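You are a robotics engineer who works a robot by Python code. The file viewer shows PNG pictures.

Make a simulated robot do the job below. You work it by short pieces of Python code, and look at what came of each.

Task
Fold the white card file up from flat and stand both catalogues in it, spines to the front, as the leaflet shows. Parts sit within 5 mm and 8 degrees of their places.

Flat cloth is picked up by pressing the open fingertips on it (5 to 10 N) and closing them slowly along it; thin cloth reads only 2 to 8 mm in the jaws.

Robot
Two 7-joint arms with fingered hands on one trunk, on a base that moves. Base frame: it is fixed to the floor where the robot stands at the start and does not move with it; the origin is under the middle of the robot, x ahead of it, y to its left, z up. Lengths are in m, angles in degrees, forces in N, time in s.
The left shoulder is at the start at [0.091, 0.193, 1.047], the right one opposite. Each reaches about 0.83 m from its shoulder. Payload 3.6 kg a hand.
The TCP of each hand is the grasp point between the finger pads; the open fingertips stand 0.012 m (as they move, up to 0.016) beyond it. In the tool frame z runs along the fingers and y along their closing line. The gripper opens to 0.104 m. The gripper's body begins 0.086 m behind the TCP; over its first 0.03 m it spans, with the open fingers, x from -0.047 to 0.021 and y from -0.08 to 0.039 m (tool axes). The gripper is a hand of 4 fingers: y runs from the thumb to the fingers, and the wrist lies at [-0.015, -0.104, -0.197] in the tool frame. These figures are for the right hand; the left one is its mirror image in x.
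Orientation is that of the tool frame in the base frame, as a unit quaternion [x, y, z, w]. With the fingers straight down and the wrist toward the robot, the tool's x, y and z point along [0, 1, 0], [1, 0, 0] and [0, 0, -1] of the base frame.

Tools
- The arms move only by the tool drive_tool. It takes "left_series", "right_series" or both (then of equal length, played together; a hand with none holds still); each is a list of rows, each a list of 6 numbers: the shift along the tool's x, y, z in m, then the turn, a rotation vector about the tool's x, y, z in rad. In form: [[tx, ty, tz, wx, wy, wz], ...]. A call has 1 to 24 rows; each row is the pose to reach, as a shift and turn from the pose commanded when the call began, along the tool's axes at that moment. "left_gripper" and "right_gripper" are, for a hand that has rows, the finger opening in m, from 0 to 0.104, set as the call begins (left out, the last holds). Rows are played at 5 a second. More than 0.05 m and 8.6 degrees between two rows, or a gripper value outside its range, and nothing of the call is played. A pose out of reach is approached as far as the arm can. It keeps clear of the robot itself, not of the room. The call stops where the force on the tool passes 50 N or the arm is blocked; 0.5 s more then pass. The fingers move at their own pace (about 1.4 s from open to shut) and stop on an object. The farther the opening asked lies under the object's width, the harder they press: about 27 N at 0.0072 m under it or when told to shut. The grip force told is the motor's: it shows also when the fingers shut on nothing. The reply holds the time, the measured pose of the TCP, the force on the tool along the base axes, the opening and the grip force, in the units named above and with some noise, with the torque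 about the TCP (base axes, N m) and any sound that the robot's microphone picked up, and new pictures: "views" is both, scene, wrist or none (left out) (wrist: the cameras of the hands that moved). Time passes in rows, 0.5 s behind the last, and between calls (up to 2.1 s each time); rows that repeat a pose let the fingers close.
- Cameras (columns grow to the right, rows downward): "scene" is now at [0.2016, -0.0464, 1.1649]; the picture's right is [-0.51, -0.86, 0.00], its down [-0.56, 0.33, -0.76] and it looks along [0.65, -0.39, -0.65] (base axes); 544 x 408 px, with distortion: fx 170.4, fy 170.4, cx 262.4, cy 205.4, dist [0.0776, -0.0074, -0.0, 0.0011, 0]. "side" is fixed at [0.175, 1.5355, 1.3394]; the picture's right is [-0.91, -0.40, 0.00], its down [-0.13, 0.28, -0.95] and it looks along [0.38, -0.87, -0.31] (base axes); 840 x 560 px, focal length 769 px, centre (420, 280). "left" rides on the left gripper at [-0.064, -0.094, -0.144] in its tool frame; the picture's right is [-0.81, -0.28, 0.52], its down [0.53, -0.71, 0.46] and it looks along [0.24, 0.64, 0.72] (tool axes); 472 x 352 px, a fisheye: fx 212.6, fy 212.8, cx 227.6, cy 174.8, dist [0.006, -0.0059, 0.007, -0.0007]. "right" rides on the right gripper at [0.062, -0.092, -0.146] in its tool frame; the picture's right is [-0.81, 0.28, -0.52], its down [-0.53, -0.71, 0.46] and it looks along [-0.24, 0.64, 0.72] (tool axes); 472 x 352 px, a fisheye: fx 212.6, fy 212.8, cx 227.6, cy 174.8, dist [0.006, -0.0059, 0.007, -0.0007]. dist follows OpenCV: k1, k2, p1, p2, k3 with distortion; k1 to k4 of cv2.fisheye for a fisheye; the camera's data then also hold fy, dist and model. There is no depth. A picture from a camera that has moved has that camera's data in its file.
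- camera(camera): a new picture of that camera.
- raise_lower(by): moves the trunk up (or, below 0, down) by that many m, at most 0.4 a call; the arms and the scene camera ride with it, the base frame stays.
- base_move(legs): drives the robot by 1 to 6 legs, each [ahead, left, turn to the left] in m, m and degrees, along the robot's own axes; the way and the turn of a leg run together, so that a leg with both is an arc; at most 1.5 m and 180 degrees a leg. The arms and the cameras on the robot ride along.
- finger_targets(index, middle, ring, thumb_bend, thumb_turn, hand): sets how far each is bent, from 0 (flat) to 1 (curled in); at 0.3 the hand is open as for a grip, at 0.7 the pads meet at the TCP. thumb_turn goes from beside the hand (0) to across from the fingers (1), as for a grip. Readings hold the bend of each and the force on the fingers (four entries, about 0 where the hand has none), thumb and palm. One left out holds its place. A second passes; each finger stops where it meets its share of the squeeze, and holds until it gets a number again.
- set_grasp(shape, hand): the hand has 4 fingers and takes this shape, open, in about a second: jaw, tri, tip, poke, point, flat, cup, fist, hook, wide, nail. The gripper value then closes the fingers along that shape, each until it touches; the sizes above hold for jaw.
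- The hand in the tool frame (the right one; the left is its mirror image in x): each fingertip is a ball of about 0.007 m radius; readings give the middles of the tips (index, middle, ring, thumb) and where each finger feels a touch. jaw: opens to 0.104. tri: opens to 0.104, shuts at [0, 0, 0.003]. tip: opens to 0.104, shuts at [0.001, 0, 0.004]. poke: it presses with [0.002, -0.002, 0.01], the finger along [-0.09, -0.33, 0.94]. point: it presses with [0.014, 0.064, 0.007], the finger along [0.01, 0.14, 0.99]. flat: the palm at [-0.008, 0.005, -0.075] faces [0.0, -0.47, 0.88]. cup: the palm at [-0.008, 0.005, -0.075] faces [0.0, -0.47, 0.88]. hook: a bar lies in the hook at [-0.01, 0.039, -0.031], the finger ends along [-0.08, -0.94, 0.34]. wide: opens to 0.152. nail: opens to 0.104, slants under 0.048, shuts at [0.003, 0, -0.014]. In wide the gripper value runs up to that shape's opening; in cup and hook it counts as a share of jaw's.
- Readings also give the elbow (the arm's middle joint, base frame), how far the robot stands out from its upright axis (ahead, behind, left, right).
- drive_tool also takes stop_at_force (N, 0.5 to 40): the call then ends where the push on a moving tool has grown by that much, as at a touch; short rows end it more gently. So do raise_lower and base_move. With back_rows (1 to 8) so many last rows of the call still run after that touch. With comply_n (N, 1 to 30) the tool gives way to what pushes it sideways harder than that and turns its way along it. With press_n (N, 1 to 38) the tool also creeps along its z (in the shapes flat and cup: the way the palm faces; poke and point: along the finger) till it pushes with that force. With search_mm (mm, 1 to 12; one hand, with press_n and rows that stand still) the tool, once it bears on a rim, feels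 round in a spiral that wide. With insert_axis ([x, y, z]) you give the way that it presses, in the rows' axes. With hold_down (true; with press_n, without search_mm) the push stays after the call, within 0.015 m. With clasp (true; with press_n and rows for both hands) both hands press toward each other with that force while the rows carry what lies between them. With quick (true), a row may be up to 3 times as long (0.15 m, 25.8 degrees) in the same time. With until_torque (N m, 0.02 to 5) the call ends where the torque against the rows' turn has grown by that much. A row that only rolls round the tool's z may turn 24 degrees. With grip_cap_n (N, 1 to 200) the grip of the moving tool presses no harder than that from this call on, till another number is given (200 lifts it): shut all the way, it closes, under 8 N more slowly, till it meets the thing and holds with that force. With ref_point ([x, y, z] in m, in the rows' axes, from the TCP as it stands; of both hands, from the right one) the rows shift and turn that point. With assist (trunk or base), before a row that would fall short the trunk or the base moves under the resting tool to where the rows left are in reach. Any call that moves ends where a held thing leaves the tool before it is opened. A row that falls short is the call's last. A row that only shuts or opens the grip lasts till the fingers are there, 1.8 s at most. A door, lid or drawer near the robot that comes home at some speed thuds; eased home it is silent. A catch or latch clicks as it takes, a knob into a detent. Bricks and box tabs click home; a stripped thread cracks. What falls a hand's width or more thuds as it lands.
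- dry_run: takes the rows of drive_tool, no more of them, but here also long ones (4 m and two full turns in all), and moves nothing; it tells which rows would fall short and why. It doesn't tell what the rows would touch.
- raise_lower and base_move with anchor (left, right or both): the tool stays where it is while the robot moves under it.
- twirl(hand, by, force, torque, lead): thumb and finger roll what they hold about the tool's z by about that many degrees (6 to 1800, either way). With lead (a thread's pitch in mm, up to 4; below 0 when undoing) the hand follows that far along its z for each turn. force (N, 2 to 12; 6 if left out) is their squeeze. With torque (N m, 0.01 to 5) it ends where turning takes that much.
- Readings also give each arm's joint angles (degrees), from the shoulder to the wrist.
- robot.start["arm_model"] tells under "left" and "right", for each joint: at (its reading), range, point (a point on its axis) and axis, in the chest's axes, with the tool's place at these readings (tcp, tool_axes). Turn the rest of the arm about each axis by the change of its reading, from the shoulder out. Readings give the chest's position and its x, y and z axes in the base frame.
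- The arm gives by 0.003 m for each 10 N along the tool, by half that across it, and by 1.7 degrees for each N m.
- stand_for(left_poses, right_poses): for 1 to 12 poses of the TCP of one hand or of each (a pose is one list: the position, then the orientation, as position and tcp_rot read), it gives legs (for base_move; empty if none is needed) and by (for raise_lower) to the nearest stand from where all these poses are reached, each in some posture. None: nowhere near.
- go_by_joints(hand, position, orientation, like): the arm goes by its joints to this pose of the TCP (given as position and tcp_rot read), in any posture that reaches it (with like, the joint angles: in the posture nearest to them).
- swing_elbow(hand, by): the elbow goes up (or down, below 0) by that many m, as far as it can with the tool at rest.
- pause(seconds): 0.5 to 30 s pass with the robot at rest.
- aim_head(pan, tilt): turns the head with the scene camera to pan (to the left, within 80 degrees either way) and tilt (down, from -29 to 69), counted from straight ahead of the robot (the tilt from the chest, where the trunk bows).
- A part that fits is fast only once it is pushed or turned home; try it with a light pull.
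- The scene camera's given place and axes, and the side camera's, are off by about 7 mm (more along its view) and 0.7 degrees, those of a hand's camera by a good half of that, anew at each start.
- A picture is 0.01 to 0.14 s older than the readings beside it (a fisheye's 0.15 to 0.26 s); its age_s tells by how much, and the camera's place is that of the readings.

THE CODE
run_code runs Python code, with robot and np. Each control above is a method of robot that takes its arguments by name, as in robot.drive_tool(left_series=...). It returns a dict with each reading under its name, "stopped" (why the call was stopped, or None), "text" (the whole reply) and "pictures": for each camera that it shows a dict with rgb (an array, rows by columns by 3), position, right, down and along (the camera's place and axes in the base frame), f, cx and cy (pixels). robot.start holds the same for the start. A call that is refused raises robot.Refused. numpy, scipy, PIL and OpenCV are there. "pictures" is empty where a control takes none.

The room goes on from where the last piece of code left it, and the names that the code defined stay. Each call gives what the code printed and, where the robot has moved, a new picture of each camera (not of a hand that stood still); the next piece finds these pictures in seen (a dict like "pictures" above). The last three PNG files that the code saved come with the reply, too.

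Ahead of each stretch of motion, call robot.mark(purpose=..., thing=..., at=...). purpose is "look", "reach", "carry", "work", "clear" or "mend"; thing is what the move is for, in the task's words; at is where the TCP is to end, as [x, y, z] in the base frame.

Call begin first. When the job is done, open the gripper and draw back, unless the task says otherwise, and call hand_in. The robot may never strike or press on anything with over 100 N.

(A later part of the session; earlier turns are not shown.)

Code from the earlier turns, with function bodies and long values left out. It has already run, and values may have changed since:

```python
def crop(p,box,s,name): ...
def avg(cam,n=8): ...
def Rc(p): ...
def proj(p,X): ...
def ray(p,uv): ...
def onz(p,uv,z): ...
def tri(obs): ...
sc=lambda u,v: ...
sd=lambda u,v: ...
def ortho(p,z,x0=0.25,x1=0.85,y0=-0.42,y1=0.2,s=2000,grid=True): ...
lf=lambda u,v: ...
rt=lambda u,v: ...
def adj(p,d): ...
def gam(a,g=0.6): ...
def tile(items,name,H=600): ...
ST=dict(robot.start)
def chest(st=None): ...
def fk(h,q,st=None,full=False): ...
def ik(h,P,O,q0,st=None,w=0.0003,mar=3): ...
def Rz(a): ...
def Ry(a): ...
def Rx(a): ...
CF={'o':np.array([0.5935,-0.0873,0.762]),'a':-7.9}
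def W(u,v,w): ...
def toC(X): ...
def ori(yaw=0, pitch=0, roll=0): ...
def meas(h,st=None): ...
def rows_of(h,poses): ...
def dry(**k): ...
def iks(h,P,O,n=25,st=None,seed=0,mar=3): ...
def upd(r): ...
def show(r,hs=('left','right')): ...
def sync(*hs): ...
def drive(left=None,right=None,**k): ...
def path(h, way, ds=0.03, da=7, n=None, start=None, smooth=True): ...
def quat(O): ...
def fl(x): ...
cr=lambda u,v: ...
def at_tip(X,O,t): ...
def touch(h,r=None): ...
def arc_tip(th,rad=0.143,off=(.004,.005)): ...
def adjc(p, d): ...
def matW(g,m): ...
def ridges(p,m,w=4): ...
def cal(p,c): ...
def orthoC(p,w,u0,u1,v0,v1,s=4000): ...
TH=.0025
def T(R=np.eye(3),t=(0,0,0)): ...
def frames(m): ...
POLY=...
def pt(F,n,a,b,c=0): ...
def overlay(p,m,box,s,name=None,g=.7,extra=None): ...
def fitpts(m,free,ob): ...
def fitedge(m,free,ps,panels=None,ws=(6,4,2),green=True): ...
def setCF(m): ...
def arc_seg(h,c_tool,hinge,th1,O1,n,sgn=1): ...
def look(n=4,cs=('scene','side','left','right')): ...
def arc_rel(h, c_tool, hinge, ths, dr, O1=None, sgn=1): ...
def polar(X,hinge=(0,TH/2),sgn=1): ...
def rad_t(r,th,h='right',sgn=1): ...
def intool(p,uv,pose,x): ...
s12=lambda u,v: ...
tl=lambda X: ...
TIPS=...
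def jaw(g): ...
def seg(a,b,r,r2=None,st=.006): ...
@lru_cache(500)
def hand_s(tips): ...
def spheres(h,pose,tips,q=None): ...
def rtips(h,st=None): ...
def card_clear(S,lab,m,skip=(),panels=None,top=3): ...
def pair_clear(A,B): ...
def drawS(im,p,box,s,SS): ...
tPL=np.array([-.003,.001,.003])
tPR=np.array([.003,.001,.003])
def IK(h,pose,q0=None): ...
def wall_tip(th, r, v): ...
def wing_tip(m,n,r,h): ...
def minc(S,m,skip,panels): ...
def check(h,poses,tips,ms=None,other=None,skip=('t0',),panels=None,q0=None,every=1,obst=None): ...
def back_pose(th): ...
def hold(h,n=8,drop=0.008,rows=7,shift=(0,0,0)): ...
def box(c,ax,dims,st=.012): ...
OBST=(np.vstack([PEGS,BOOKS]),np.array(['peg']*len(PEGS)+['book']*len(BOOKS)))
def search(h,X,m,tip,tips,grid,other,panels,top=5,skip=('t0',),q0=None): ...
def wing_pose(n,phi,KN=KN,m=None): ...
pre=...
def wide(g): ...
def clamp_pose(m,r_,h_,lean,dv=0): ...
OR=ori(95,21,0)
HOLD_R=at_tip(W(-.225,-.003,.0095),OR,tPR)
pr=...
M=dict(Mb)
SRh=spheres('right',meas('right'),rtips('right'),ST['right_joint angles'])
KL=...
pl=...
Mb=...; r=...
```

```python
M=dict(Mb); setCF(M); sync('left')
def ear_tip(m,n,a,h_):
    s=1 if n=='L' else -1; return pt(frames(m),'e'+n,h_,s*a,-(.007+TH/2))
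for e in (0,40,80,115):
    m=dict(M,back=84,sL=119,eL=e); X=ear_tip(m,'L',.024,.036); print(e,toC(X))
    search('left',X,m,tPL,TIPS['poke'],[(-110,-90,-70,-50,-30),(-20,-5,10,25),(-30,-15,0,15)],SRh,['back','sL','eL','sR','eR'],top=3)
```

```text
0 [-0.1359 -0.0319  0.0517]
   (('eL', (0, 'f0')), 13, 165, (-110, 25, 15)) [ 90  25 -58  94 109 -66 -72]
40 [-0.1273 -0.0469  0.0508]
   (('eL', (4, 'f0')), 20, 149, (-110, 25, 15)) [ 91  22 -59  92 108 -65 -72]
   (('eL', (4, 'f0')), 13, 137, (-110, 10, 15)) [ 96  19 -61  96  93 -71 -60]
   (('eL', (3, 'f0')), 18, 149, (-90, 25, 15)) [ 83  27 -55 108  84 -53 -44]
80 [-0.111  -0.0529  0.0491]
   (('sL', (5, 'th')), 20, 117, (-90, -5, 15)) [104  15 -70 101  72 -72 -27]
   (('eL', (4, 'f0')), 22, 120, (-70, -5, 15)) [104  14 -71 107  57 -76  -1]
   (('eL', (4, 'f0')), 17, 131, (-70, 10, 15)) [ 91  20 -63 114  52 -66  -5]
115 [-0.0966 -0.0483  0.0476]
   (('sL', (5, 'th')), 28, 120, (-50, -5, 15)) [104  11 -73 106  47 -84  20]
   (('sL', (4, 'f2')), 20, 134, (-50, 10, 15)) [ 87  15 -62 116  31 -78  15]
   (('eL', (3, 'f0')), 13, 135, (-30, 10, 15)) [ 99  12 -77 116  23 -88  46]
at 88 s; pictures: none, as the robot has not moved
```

```python
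Mr=dict(M,back=70,sL=56,sR=56)
pl=[at_tip(W(u,v_,w),ori(y,p_,ro),tPL) for u,v_,w,y,p_,ro in [(-.122,.008,.046,-52,27,-12),(-.127,.028,.049,-52,23,-14),(-.128,.05,.053,-52,19,-15),(-.125,.073,.058,-53,15,-16),(-.118,.097,.064,-55,11,-16),(-.107,.120,.072,-57,8,-15),(-.092,.138,.088,-61,6,-12)]]
ENT_up=(W(-.014,0,.19),ori(-90,0,12))
pl+=path('left',[at_tip(W(-.07,.135,.135),ori(-69,4,-5),tPL),at_tip(W(-.04,.07,.185),ori(-80,2,4),tPL),ENT_up],start=pl[-1],ds=.03,da=6); print(len(pl))
check('left',pl,TIPS['poke'],Mr,SRh,skip=(),every=2)
for u,w in [(.012,.115),(.005,.115),(.012,.125),(.005,.125),(.0,.12)]:
  for lean in (5,12):
    ps=(W(u,0,w),ori(-90,0,lean)); q,ok,_=IK('left',ps); print(u,w,lean,ok,q[3].round(),card_clear(*spheres('left',ps,wide(.152)),Mr))
r=dry(left=pl)
```

```text
15
0 OK [ 76  36 -49 114  76 -47  -9] [('eL', (25, 'palm')), ('sL', (34, 'palm'))] (38, 'th', 'f2') 116
2 OK [ 81  39 -48 112  85 -56 -10] [('eL', (19, 't2')), ('sL', (20, 'f2'))] (61, 't0', 'f2') 100
4 OK [ 88  40 -48 103  93 -68 -15] [('sL', (-9, 'f2')), ('eL', (-2, 'f1'))] (101, 't0', 'f2') 88
6 OK [ 96  37 -48  92  96 -79 -24] [('eL', (8, 't0')), ('sL', (13, 'f0'))] (150, 'f0', 'f2') 94
8 OK [105  32 -49  87  96 -85 -31] [('sL', (40, 't0')), ('eL', (45, 't0'))] (167, 'f0', 'f2') 113
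10 OK [111  25 -51  82  94 -87 -34] [('sL', (43, 't0')), ('eL', (78, 't0'))] (165, 'f0', 'f2') 129
12 OK [116  17 -53  77  92 -87 -40] [('sL', (52, 't0')), ('back', (88, 't0'))] (168, 't0', 'f2') 156
14 OK [118   9 -55  71  89 -84 -47] [('sR', (67, 'f0')), ('sL', (70, 't0'))] (171, 'f0', 'palm') 187
0.012 0.115 5 True 54.0 [('sR', (3, 'f0')), ('sL', (8, 't3')), ('back', (30, 'f2'))]
0.012 0.115 12 True 65.0 [('sR', (2, 'f0')), ('sL', (7, 't3')), ('back', (34, 'f2'))]
0.005 0.115 5 True 57.0 [('sR', (2, 't0')), ('sL', (6, 't3')), ('back', (33, 'f2'))]
0.005 0.115 12 True 68.0 [('sR', (1, 't0')), ('sL', (5, 't3')), ('back', (37, 'f2'))]
0.012 0.125 5 True 53.0 [('sR', (8, 't0')), ('sL', (10, 't3')), ('back', (36, 'f2'))]
0.012 0.125 12 True 65.0 [('sR', (7, 't0')), ('sL', (9, 't3')), ('back', (39, 'f2'))]
0.005 0.125 5 True 57.0 [('sR', (6, 't0')), ('sL', (8, 't3')), ('back', (38, 'f2'))]
0.005 0.125 12 True 67.0 [('sR', (5, 't0')), ('sL', (7, 't3')), ('back', (42, 'f2'))]
0.0 0.12 5 True 59.0 [('sR', (3, 't0')), ('sL', (5, 't3')), ('back', (38, 'f2'))]
0.0 0.12 12 True 70.0 [('sR', (2, 't0')), ('sL', (4, 't3')), ('back', (42, 'f2'))]
every row is in reach
left fingertips at the last pose, as now bent (base frame): [[0.579, -0.086, 0.952], [0.58, -0.081, 1.003], [0.595, -0.081, 1.014], [0.567, -0.079, 0.994]]
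at 88 s; pictures: scene, side
```

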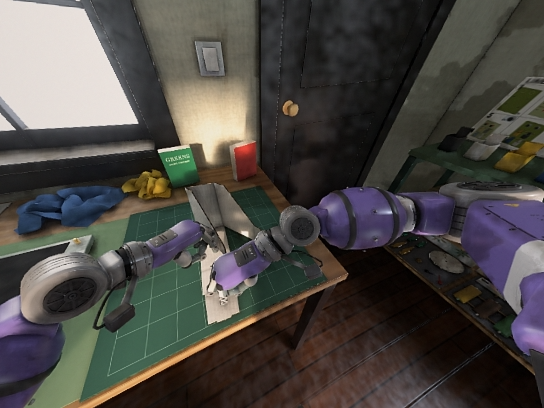

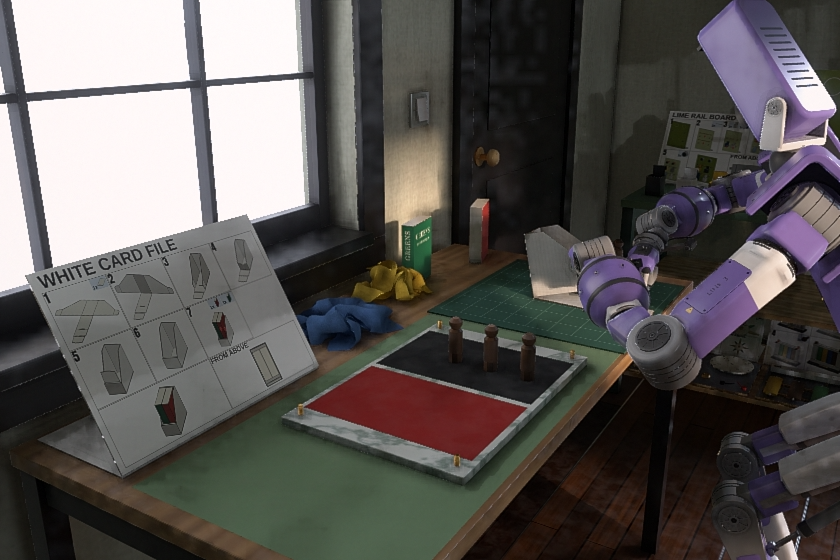

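```python
ENT_up=(W(.004,0,.183),ori(-90,0,10))
pl=pl[:7]+path('left',[at_tip(W(-.066,.135,.135),ori(-69,4,-5),tPL),at_tip(W(-.03,.07,.18),ori(-80,2,3),tPL),ENT_up],start=pl[6],ds=.03,da=6)
robot.mark(purpose='reach',thing='both sides of the white card file',at=fl(ENT_up[0]))
r=drive(left=pl); r=upd(robot.set_grasp(shape='wide',hand='left')); show(r); print(r['left_fingertips'])
V=look(3)
Mb=fitedge(Mr,['x','y','yaw','back','sL','sR'],list(V.values()))
overlay(V['side'],Mb,(470,160,660,340),6,'a.png'); overlay(V['scene'],Mb,(110,120,310,340),5,'b.png'); overlay(V['left'],Mb,(70,0,472,352),3,'c.png');
```

```text
t 92.0 stopped: None {}
left tcp(card) [ 0.0062 -0.0032  0.1846] cmd-meas [-0.0022  0.0032 -0.0016] ang 0.2 F(card) [-0.5  0.2  0.3] gap 0.146 grip 0.0 ff [0.0, 0.1, 0.0, 0.0, 0.0, 0.0]
   tips(card) [[-0.0012, -0.0845, 0.1973], [0.0151, -0.0853, 0.1985], [0.0312, -0.0818, 0.2033], [0.0057, 0.076, 0.1951]] q [119.5, 4.9, -54.9, 60.9, 89.5, -85.5, -51.9]
right tcp(card) [-0.2212 -0.0064  0.0114] cmd-meas [-0.0017  0.0014 -0.0107] ang 0.9 F(card) [-0.5 -7.1 21. ] gap 0.0001 grip 0.1 ff [21.0, 0.0, 0.1, 0.1, 0.0, 0.1]
   tips(card) [[-0.2226, -0.0027, 0.0088], [-0.2105, -0.0261, 0.0539], [-0.1944, -0.0318, 0.0604], [-0.2249, -0.0261, 0.0477]] q [88.4, 65.5, -75.4, 130.2, 98.4, -31.9, -39.0]
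[[-0.0049, 0.0814, -0.0136], [0.0113, 0.0821, -0.0119], [0.028, 0.0786, -0.0138], [0.0012, -0.0792, -0.0106]]
edges [155, 94, 169, 70] med 0.26 {'x': 0.5908, 'y': -0.0881, 'yaw': -11.7, 'back': 69.6, 'sL': 57.4, 'sR': 56.6}
at 92 s; pictures: scene, left, side, a.png, b.png, c.png
```

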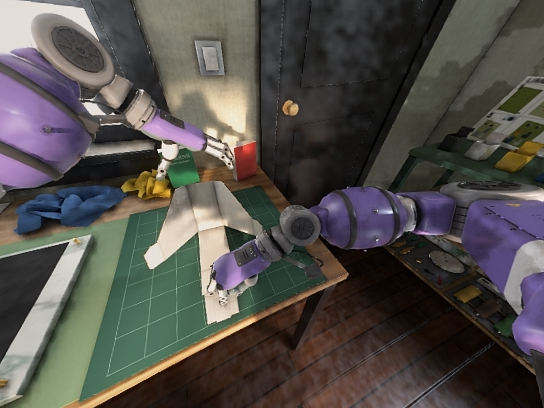

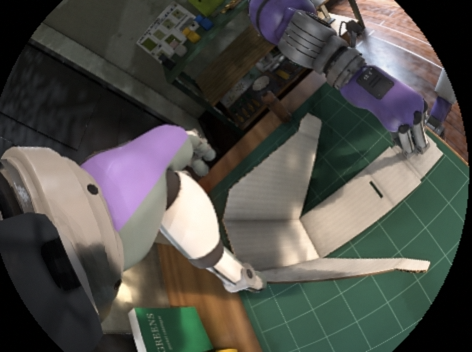

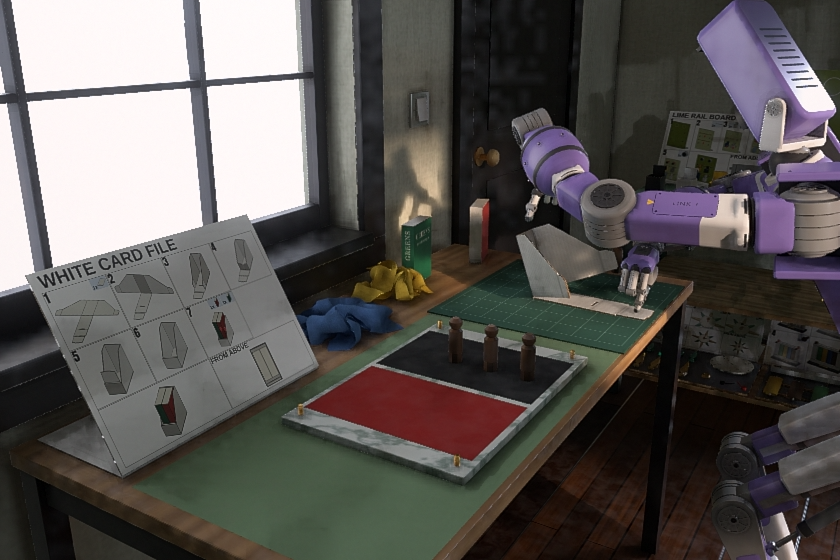

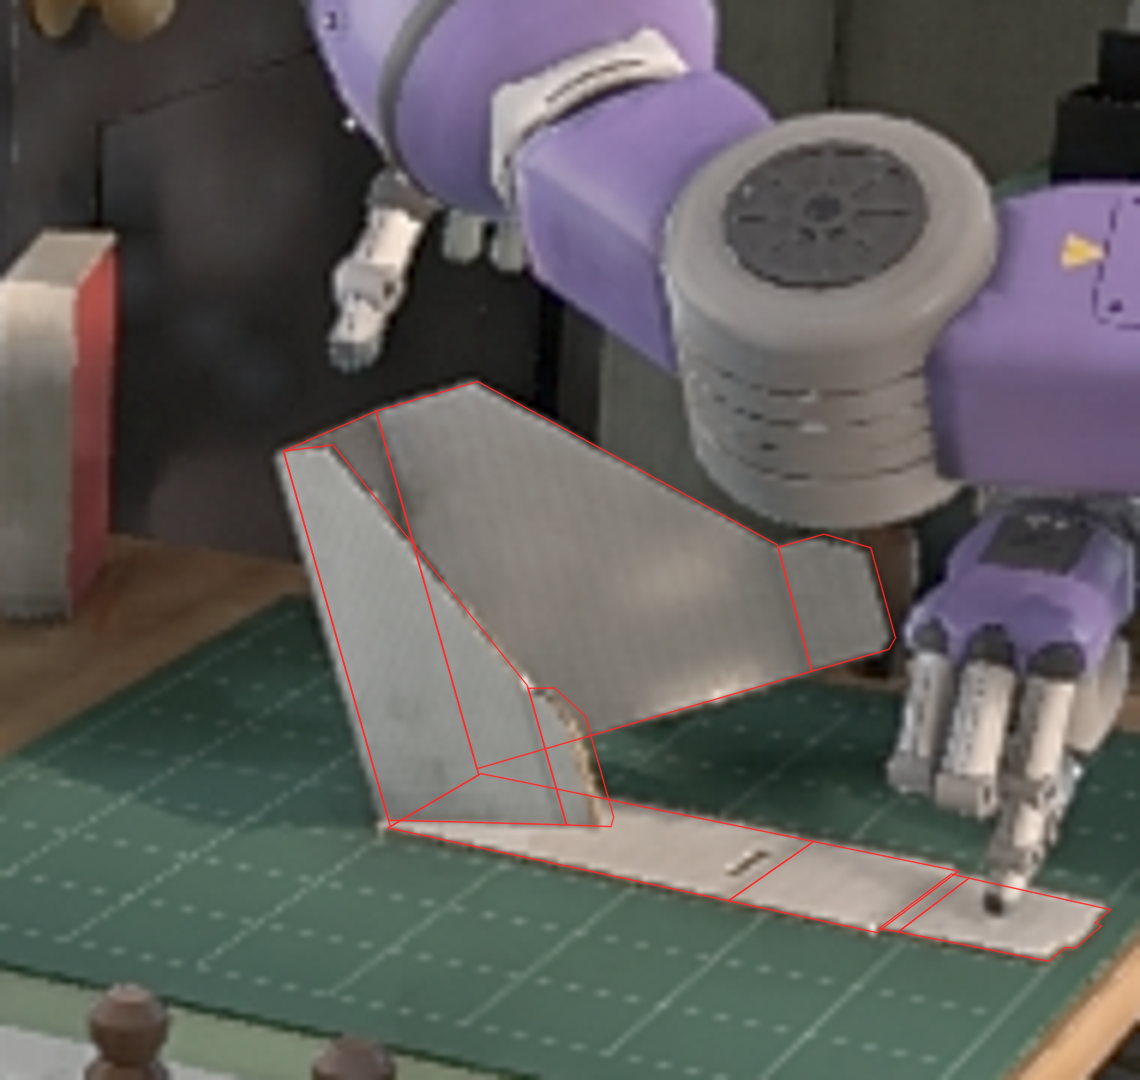

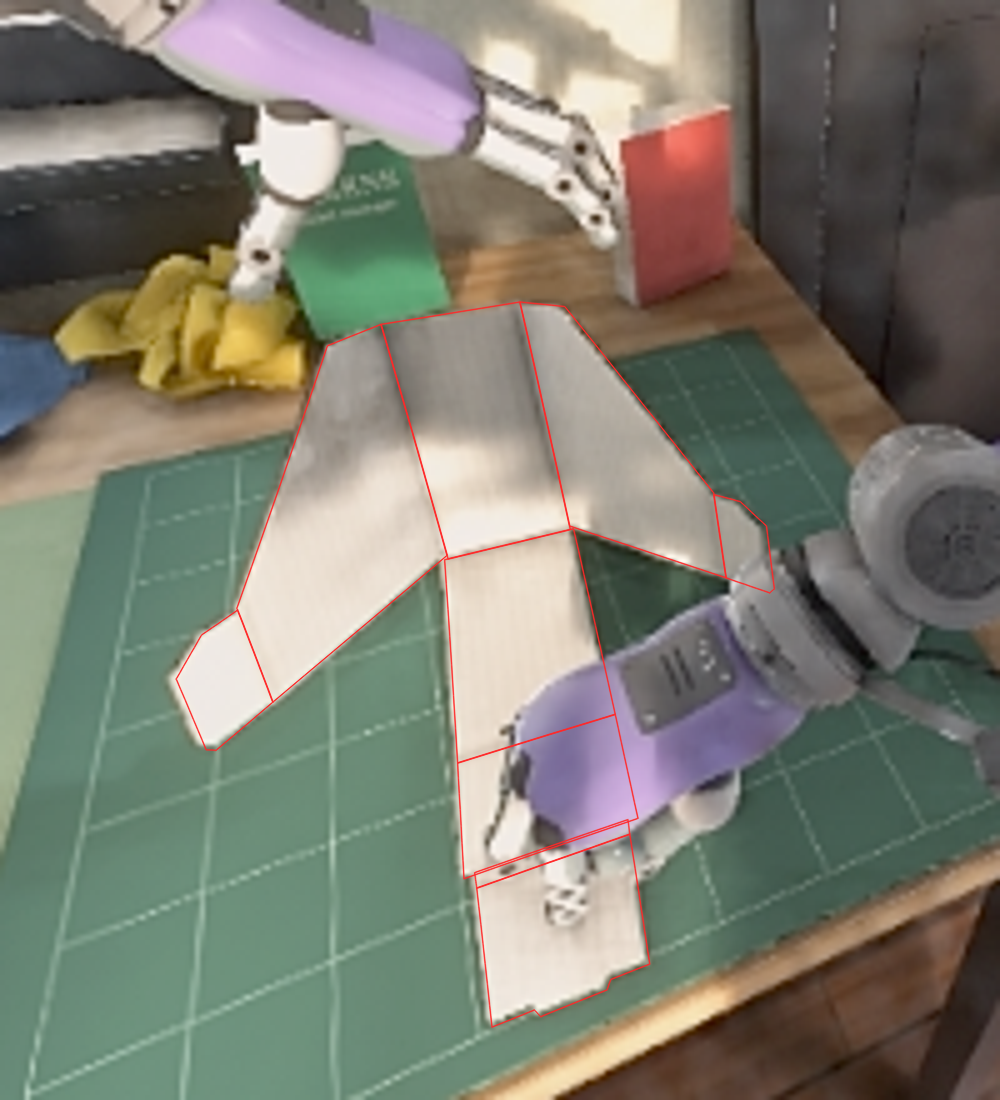

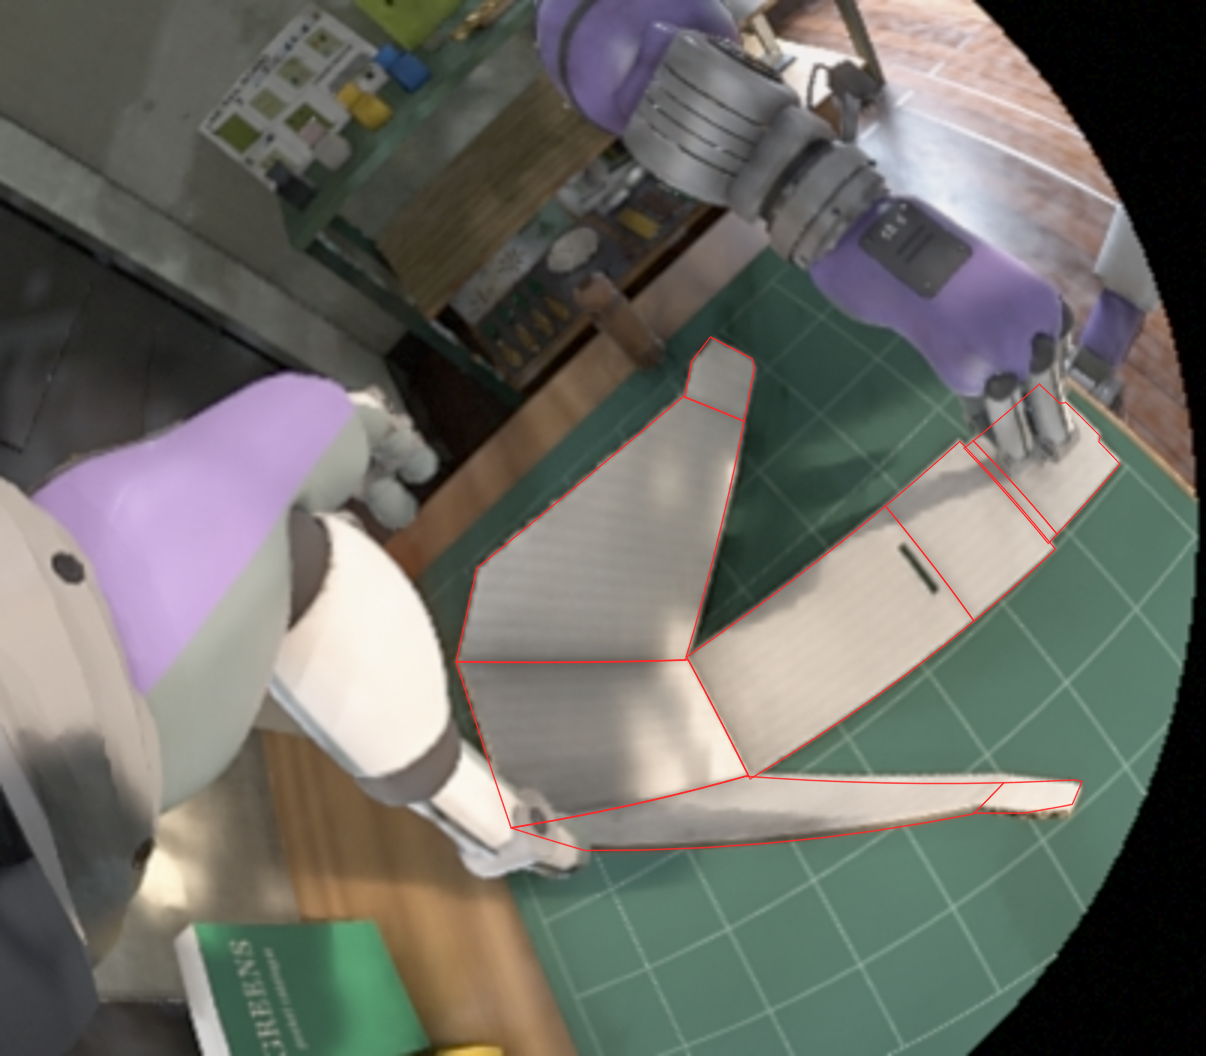

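```python
M=dict(Mb); setCF(M); sync('left')
ENT=(W(.008,.001,.114),ori(-90,0,11))
pl=path('left',[(W(.010,.001,.15),ori(-90,0,10)),ENT],ds=.015)
check('left',pl,wide(.152),M,SRh,skip=(),every=2)
CL=(W(-.086,0,.066),ori(-90,0,34))
p2=[ENT]+path('left',[(W(-.008,0,.112),ori(-90,0,15)),(W(-.05,0,.094),ori(-90,0,27)),CL],start=ENT,n=10)
r=dry(left=pl+p2)
if 'short' not in r['text']:
    robot.mark(purpose='reach',thing='both sides of the white card file',at=fl(ENT[0]))
    r=drive(left=pl); show(r,['left'])
    if max(r['left_finger forces'])<1.5:
        robot.mark(purpose='work',thing='close both sides and stand the back upright',at=fl(CL[0]))
        r=drive(left=p2,left_gripper=.077); show(r); print(touch('left',r),r['left_fingertips'])
    V=look(3)
    Mb=fitedge(dict(M,back=88,sL=89,sR=89),['x','y','yaw','back','sL','sR'],list(V.values()))
    overlay(V['side'],Mb,(470,160,660,340),6,'a.png'); overlay(V['scene'],Mb,(110,120,310,340),5,'b.png'); overlay(V['left'],Mb,(70,0,472,352),3,'c.png');
```

```text
0 OK [118   5 -55  61  89 -85 -53] [('sL', (36, 't3')), ('sR', (36, 't1'))] (157, 't0', 'wrist') 172
2 OK [115   6 -56  63  88 -83 -54] [('sR', (14, 't0')), ('sL', (17, 't3'))] (155, 'f0', 'wrist') 160
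4 OK [112   8 -57  66  86 -80 -54] [('sR', (1, 'f0')), ('sL', (7, 't3'))] (153, 'f0', 'wrist') 149
every row is in reach
left fingertips at the last pose, as now bent (base frame): [[0.479, -0.145, 0.838], [0.493, -0.149, 0.846], [0.506, -0.149, 0.857], [0.518, 0.011, 0.839]]
t 93.5 stopped: None {}
left tcp(card) [0.0084 0.0061 0.119 ] cmd-meas [-0.0004 -0.0051 -0.005 ] ang 0.8 F(card) [-0.2  1.4  8.4] gap 0.1517 grip 0.0 ff [0.4, 0.0, 0.1, 0.0, 8.0, 0.0]
   tips(card) [[-0.0009, -0.0771, 0.1312], [0.0168, -0.0778, 0.1324], [0.0312, -0.0772, 0.1399], [0.0088, 0.0902, 0.1357]] q [112.7, 7.7, -58.4, 64.9, 87.2, -79.9, -54.6]
edges [78, 102, 98, 83] med 0.26 {'x': 0.5912, 'y': -0.0884, 'yaw': -11.7, 'back': 91.5, 'sL': 89.8, 'sR': 89.8}
at 94 s; pictures: scene, left, side, a.png, b.png, c.png
```

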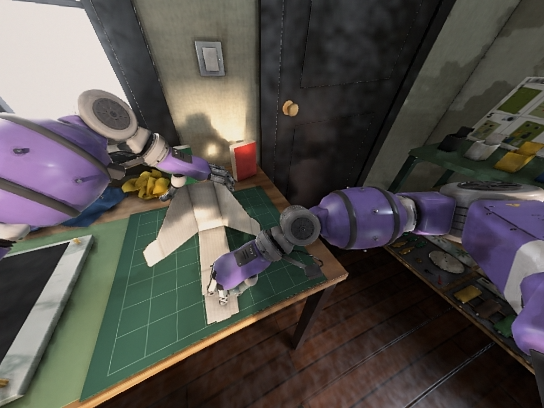

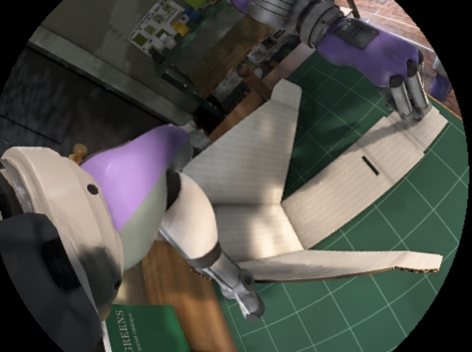

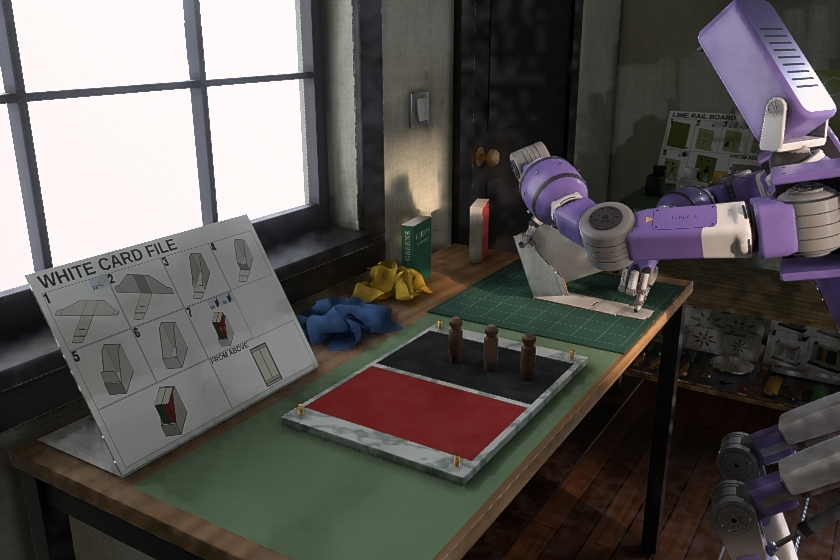

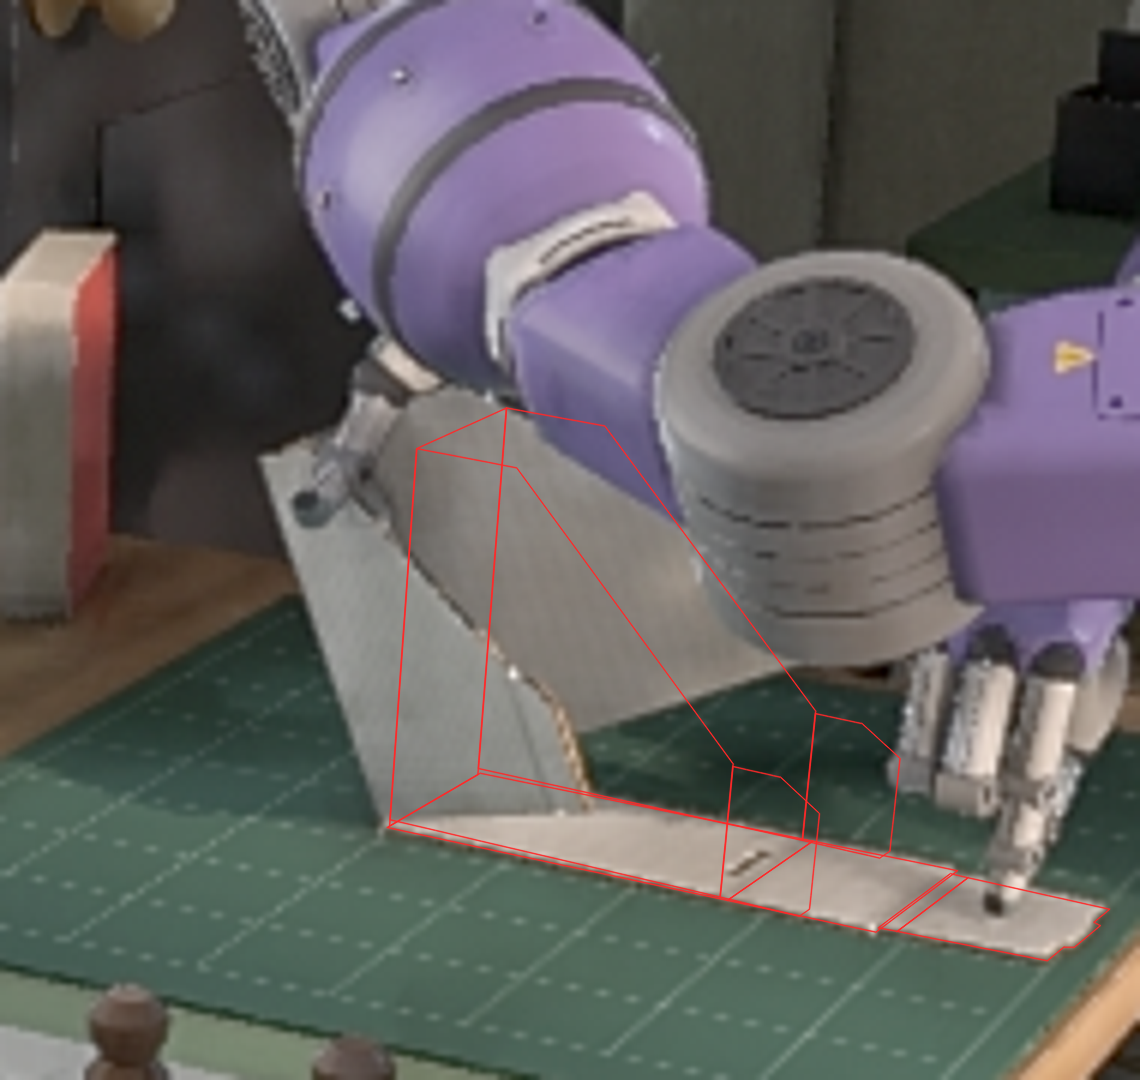

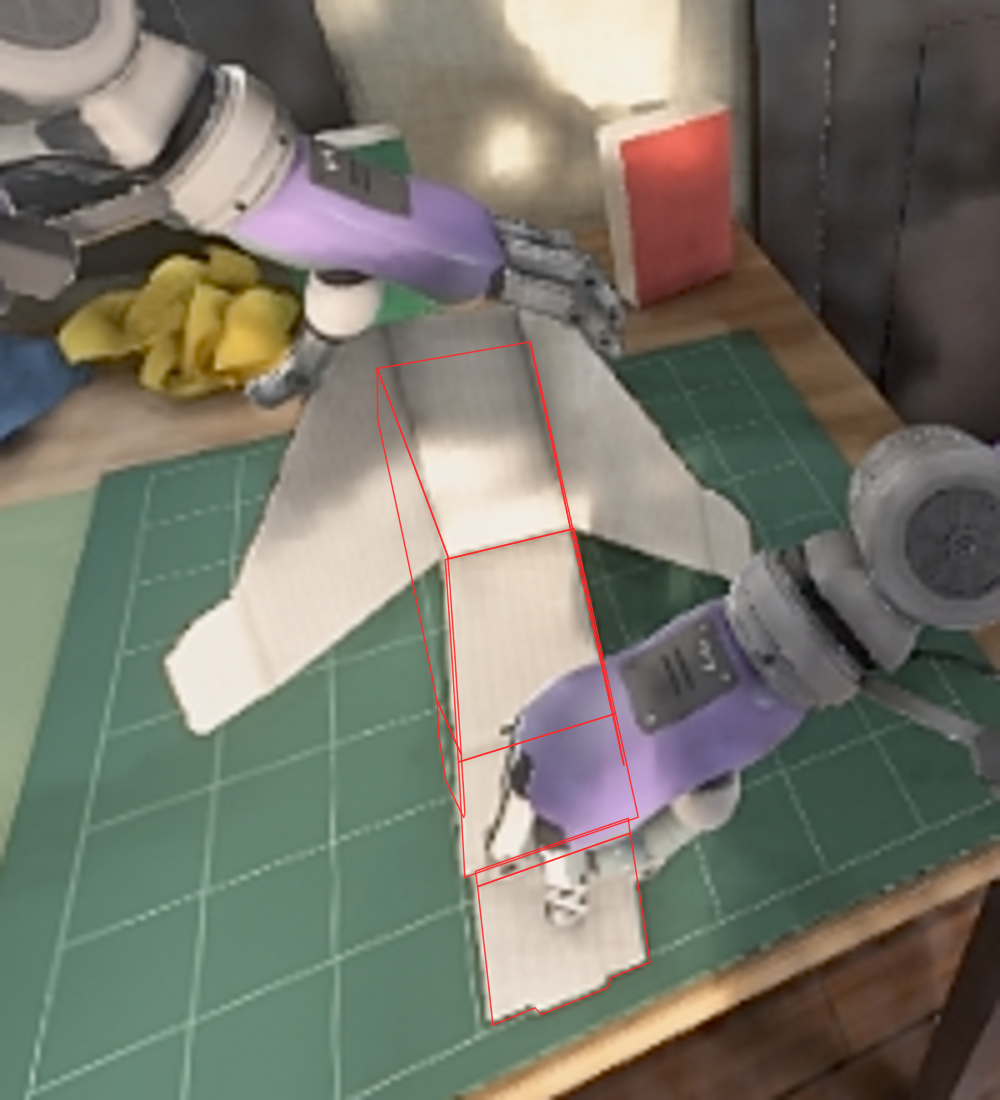

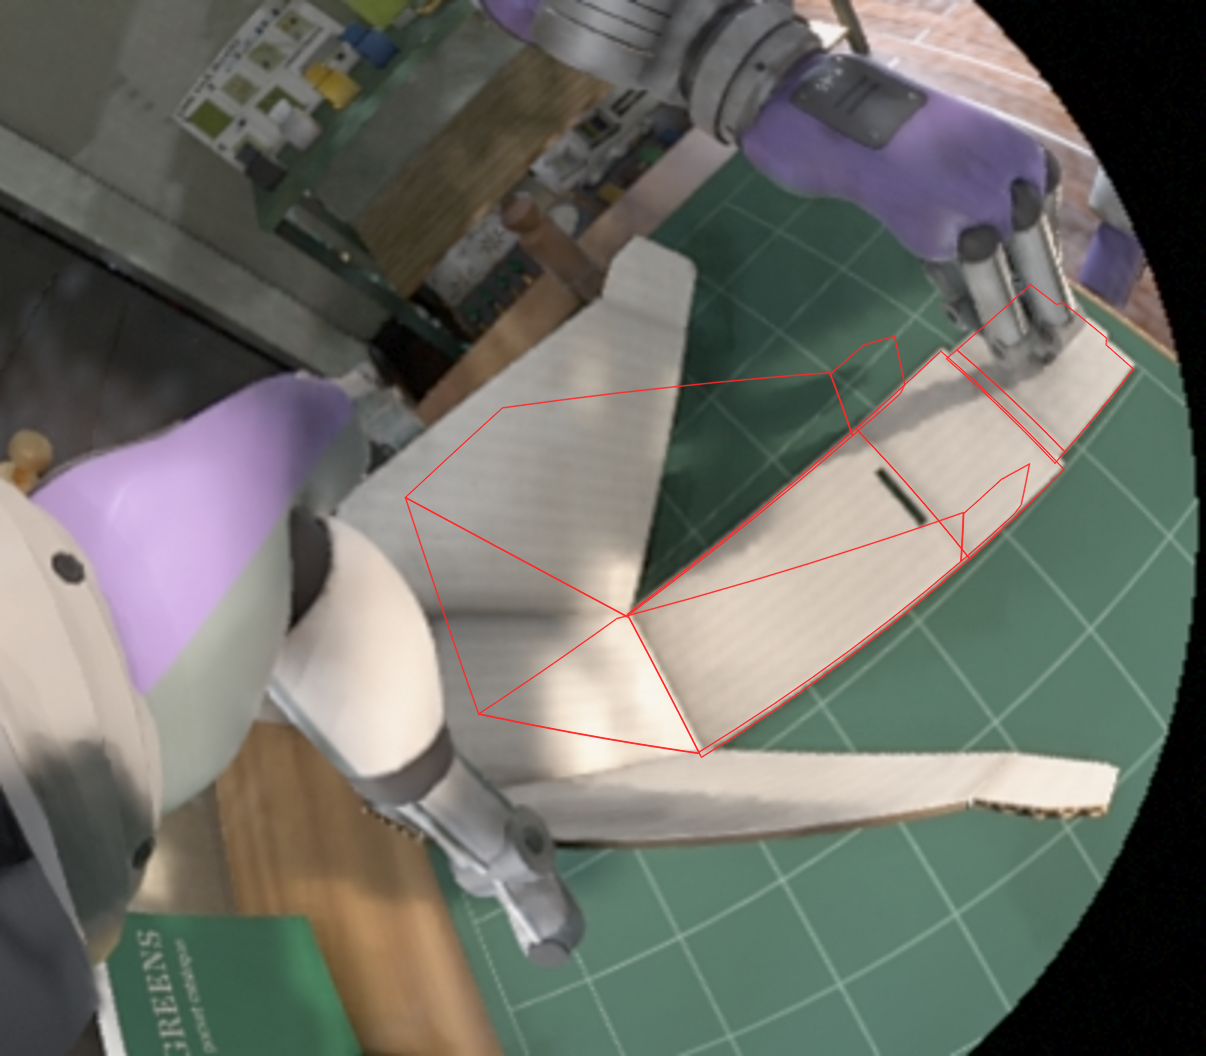

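```python
print(touch('left',r),r['left_touch'],r['left_fingertips'])
Mb=fitedge(dict(M,back=66,sL=55,sR=57),['x','y','yaw','back','sL','sR'],list(V.values()))
F=frames(Mb); print([toC(pt(F,'sL',*x)) for x in POLY['sL'][2:]],[toC(pt(F,'sR',*x)) for x in POLY['sR'][2:]])
crop(gam(V['scene']['rgb']),(145,150,245,220),12,'a.png'); crop(gam(V['side']['rgb']),(500,205,570,270),14,'b.png')
```

```text
[[-0.0038, -0.0686, 0.134], None, None, [0.0082, 0.0675, 0.1412]] [[-0.0086, 0.0745, -0.018], None, None, [0.0037, -0.0618, -0.021]] [[-0.0063, 0.083, -0.0148], [0.0113, 0.0836, -0.0127], [0.0269, 0.0829, -0.0173], [0.0031, -0.0844, -0.0152]]
edges [151, 93, 111, 75] med 0.26 {'x': 0.5911, 'y': -0.0881, 'yaw': -11.6, 'back': 67.6, 'sL': 55.5, 'sR': 58.9}
[array([-0.0799,  0.1112,  0.0926]), array([0.0254, 0.0593, 0.1488]), array([0.0559, 0.0367, 0.1362])] [array([-0.0835, -0.1047,  0.0943]), array([ 0.0244, -0.057 ,  0.1493]), array([ 0.056 , -0.0363,  0.1362])]
at 94 s; pictures: a.png, b.png
```

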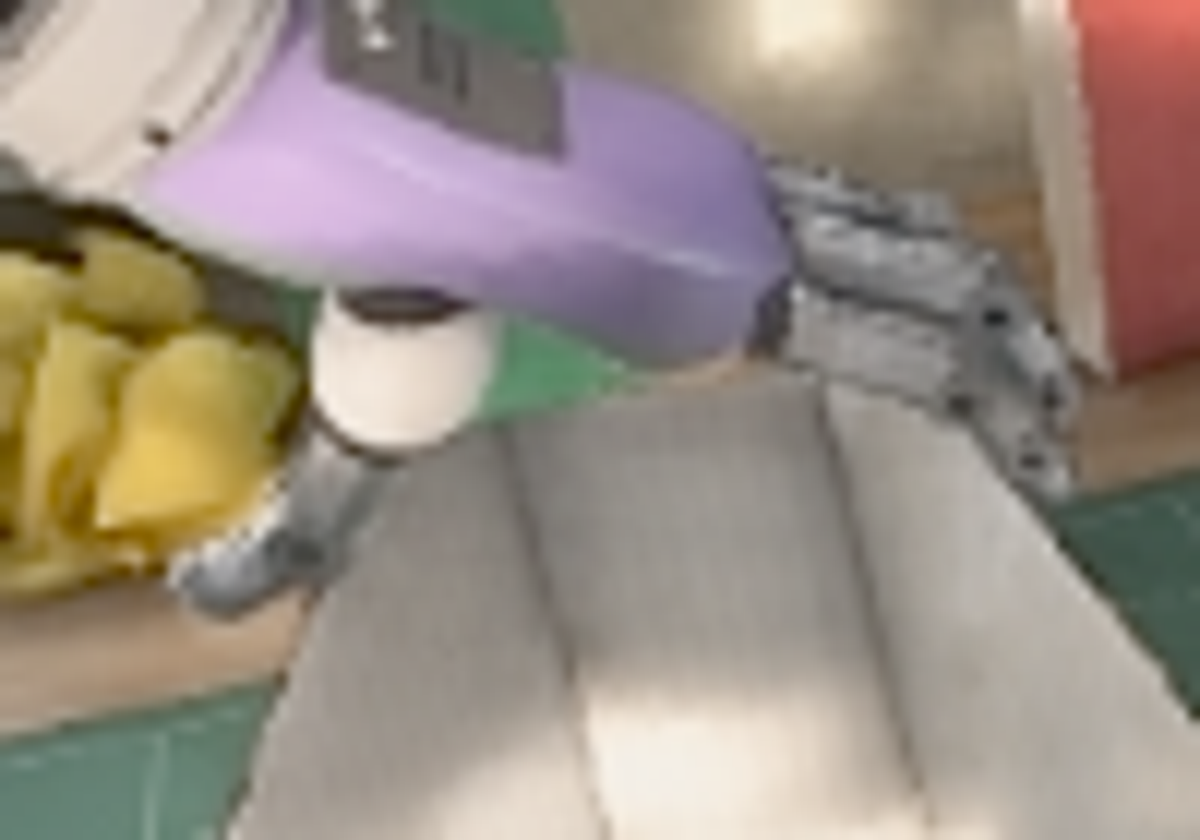

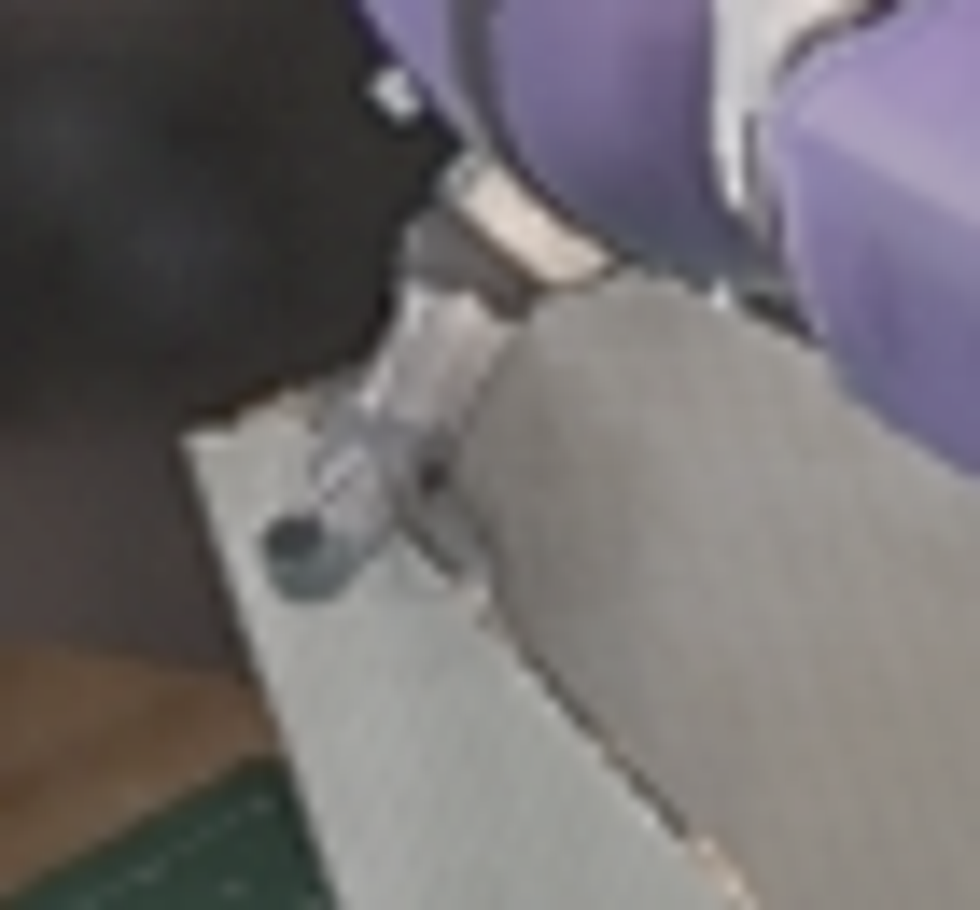

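```python
robot.mark(purpose='mend',thing='both sides of the white card file',at=fl(W(.024,.002,.116)))
O=ori(-90,0,11)
r=drive(left=[(W(.009,.001,.123),O),(W(.014,0,.129),O),(W(.022,0,.131),O),(W(.024,0,.131),O)]); show(r,['left'])
sync('left')
r=drive(left=[(W(.025,.002,.124),O),(W(.025,.002,.118),O),(W(.025,.002,.114),O)],stop_at_force=3); show(r,['left']); print(touch('left',r))
V=look(3,('scene','left','side'))
Mb=fitedge(M,['x','y','yaw','back','sL','sR'],list(V.values()))
crop(gam(V['scene']['rgb']),(145,150,245,220),12,'a.png'); crop(gam(V['side']['rgb']),(500,205,570,270),14,'b.png')
```

```text
t 94.6 stopped: None {}
left tcp(card) [0.023  0.0039 0.13  ] cmd-meas [ 0.001  -0.0039  0.001 ] ang 0.4 F(card) [-0.2 -0.6  0. ] gap 0.1511 grip 0.1 ff [0.0, 0.0, 0.0, 0.0, 0.1, 0.0]
   tips(card) [[0.0137, -0.0791, 0.1422], [0.0314, -0.0798, 0.1443], [0.0459, -0.0792, 0.1517], [0.0205, 0.0874, 0.1455]] q [115.2, 4.5, -57.4, 57.3, 88.1, -81.0, -58.2]
t 95.8 stopped: stopped in row 3 (left hand): the force on the tool changed by as much as was asked; the commanded pose now lies on the row's line, as far along as the tool got {}
left tcp(card) [0.0266 0.0018 0.125 ] cmd-meas [0. 0. 0.] ang 0.0 F(card) [0.3 0.4 0.3] gap 0.1511 grip 0.1 ff [0.0, 0.0, 0.1, 0.0, 0.8, 0.0]
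   tips(card) [[0.018, -0.0813, 0.1372], [0.0356, -0.0818, 0.1395], [0.05, -0.081, 0.1471], [0.0225, 0.0862, 0.1405]] q [114.6, 4.5, -57.4, 57.5, 87.3, -79.9, -58.2]
[None, None, None, [0.024, 0.0623, 0.1449]]
edges [156, 122, 88] med 0.25 {'x': 0.5899, 'y': -0.0871, 'yaw': -11.8, 'back': 64.2, 'sL': 59.7, 'sR': 57.1}
at 96 s; pictures: scene, left, side, a.png, b.png
```

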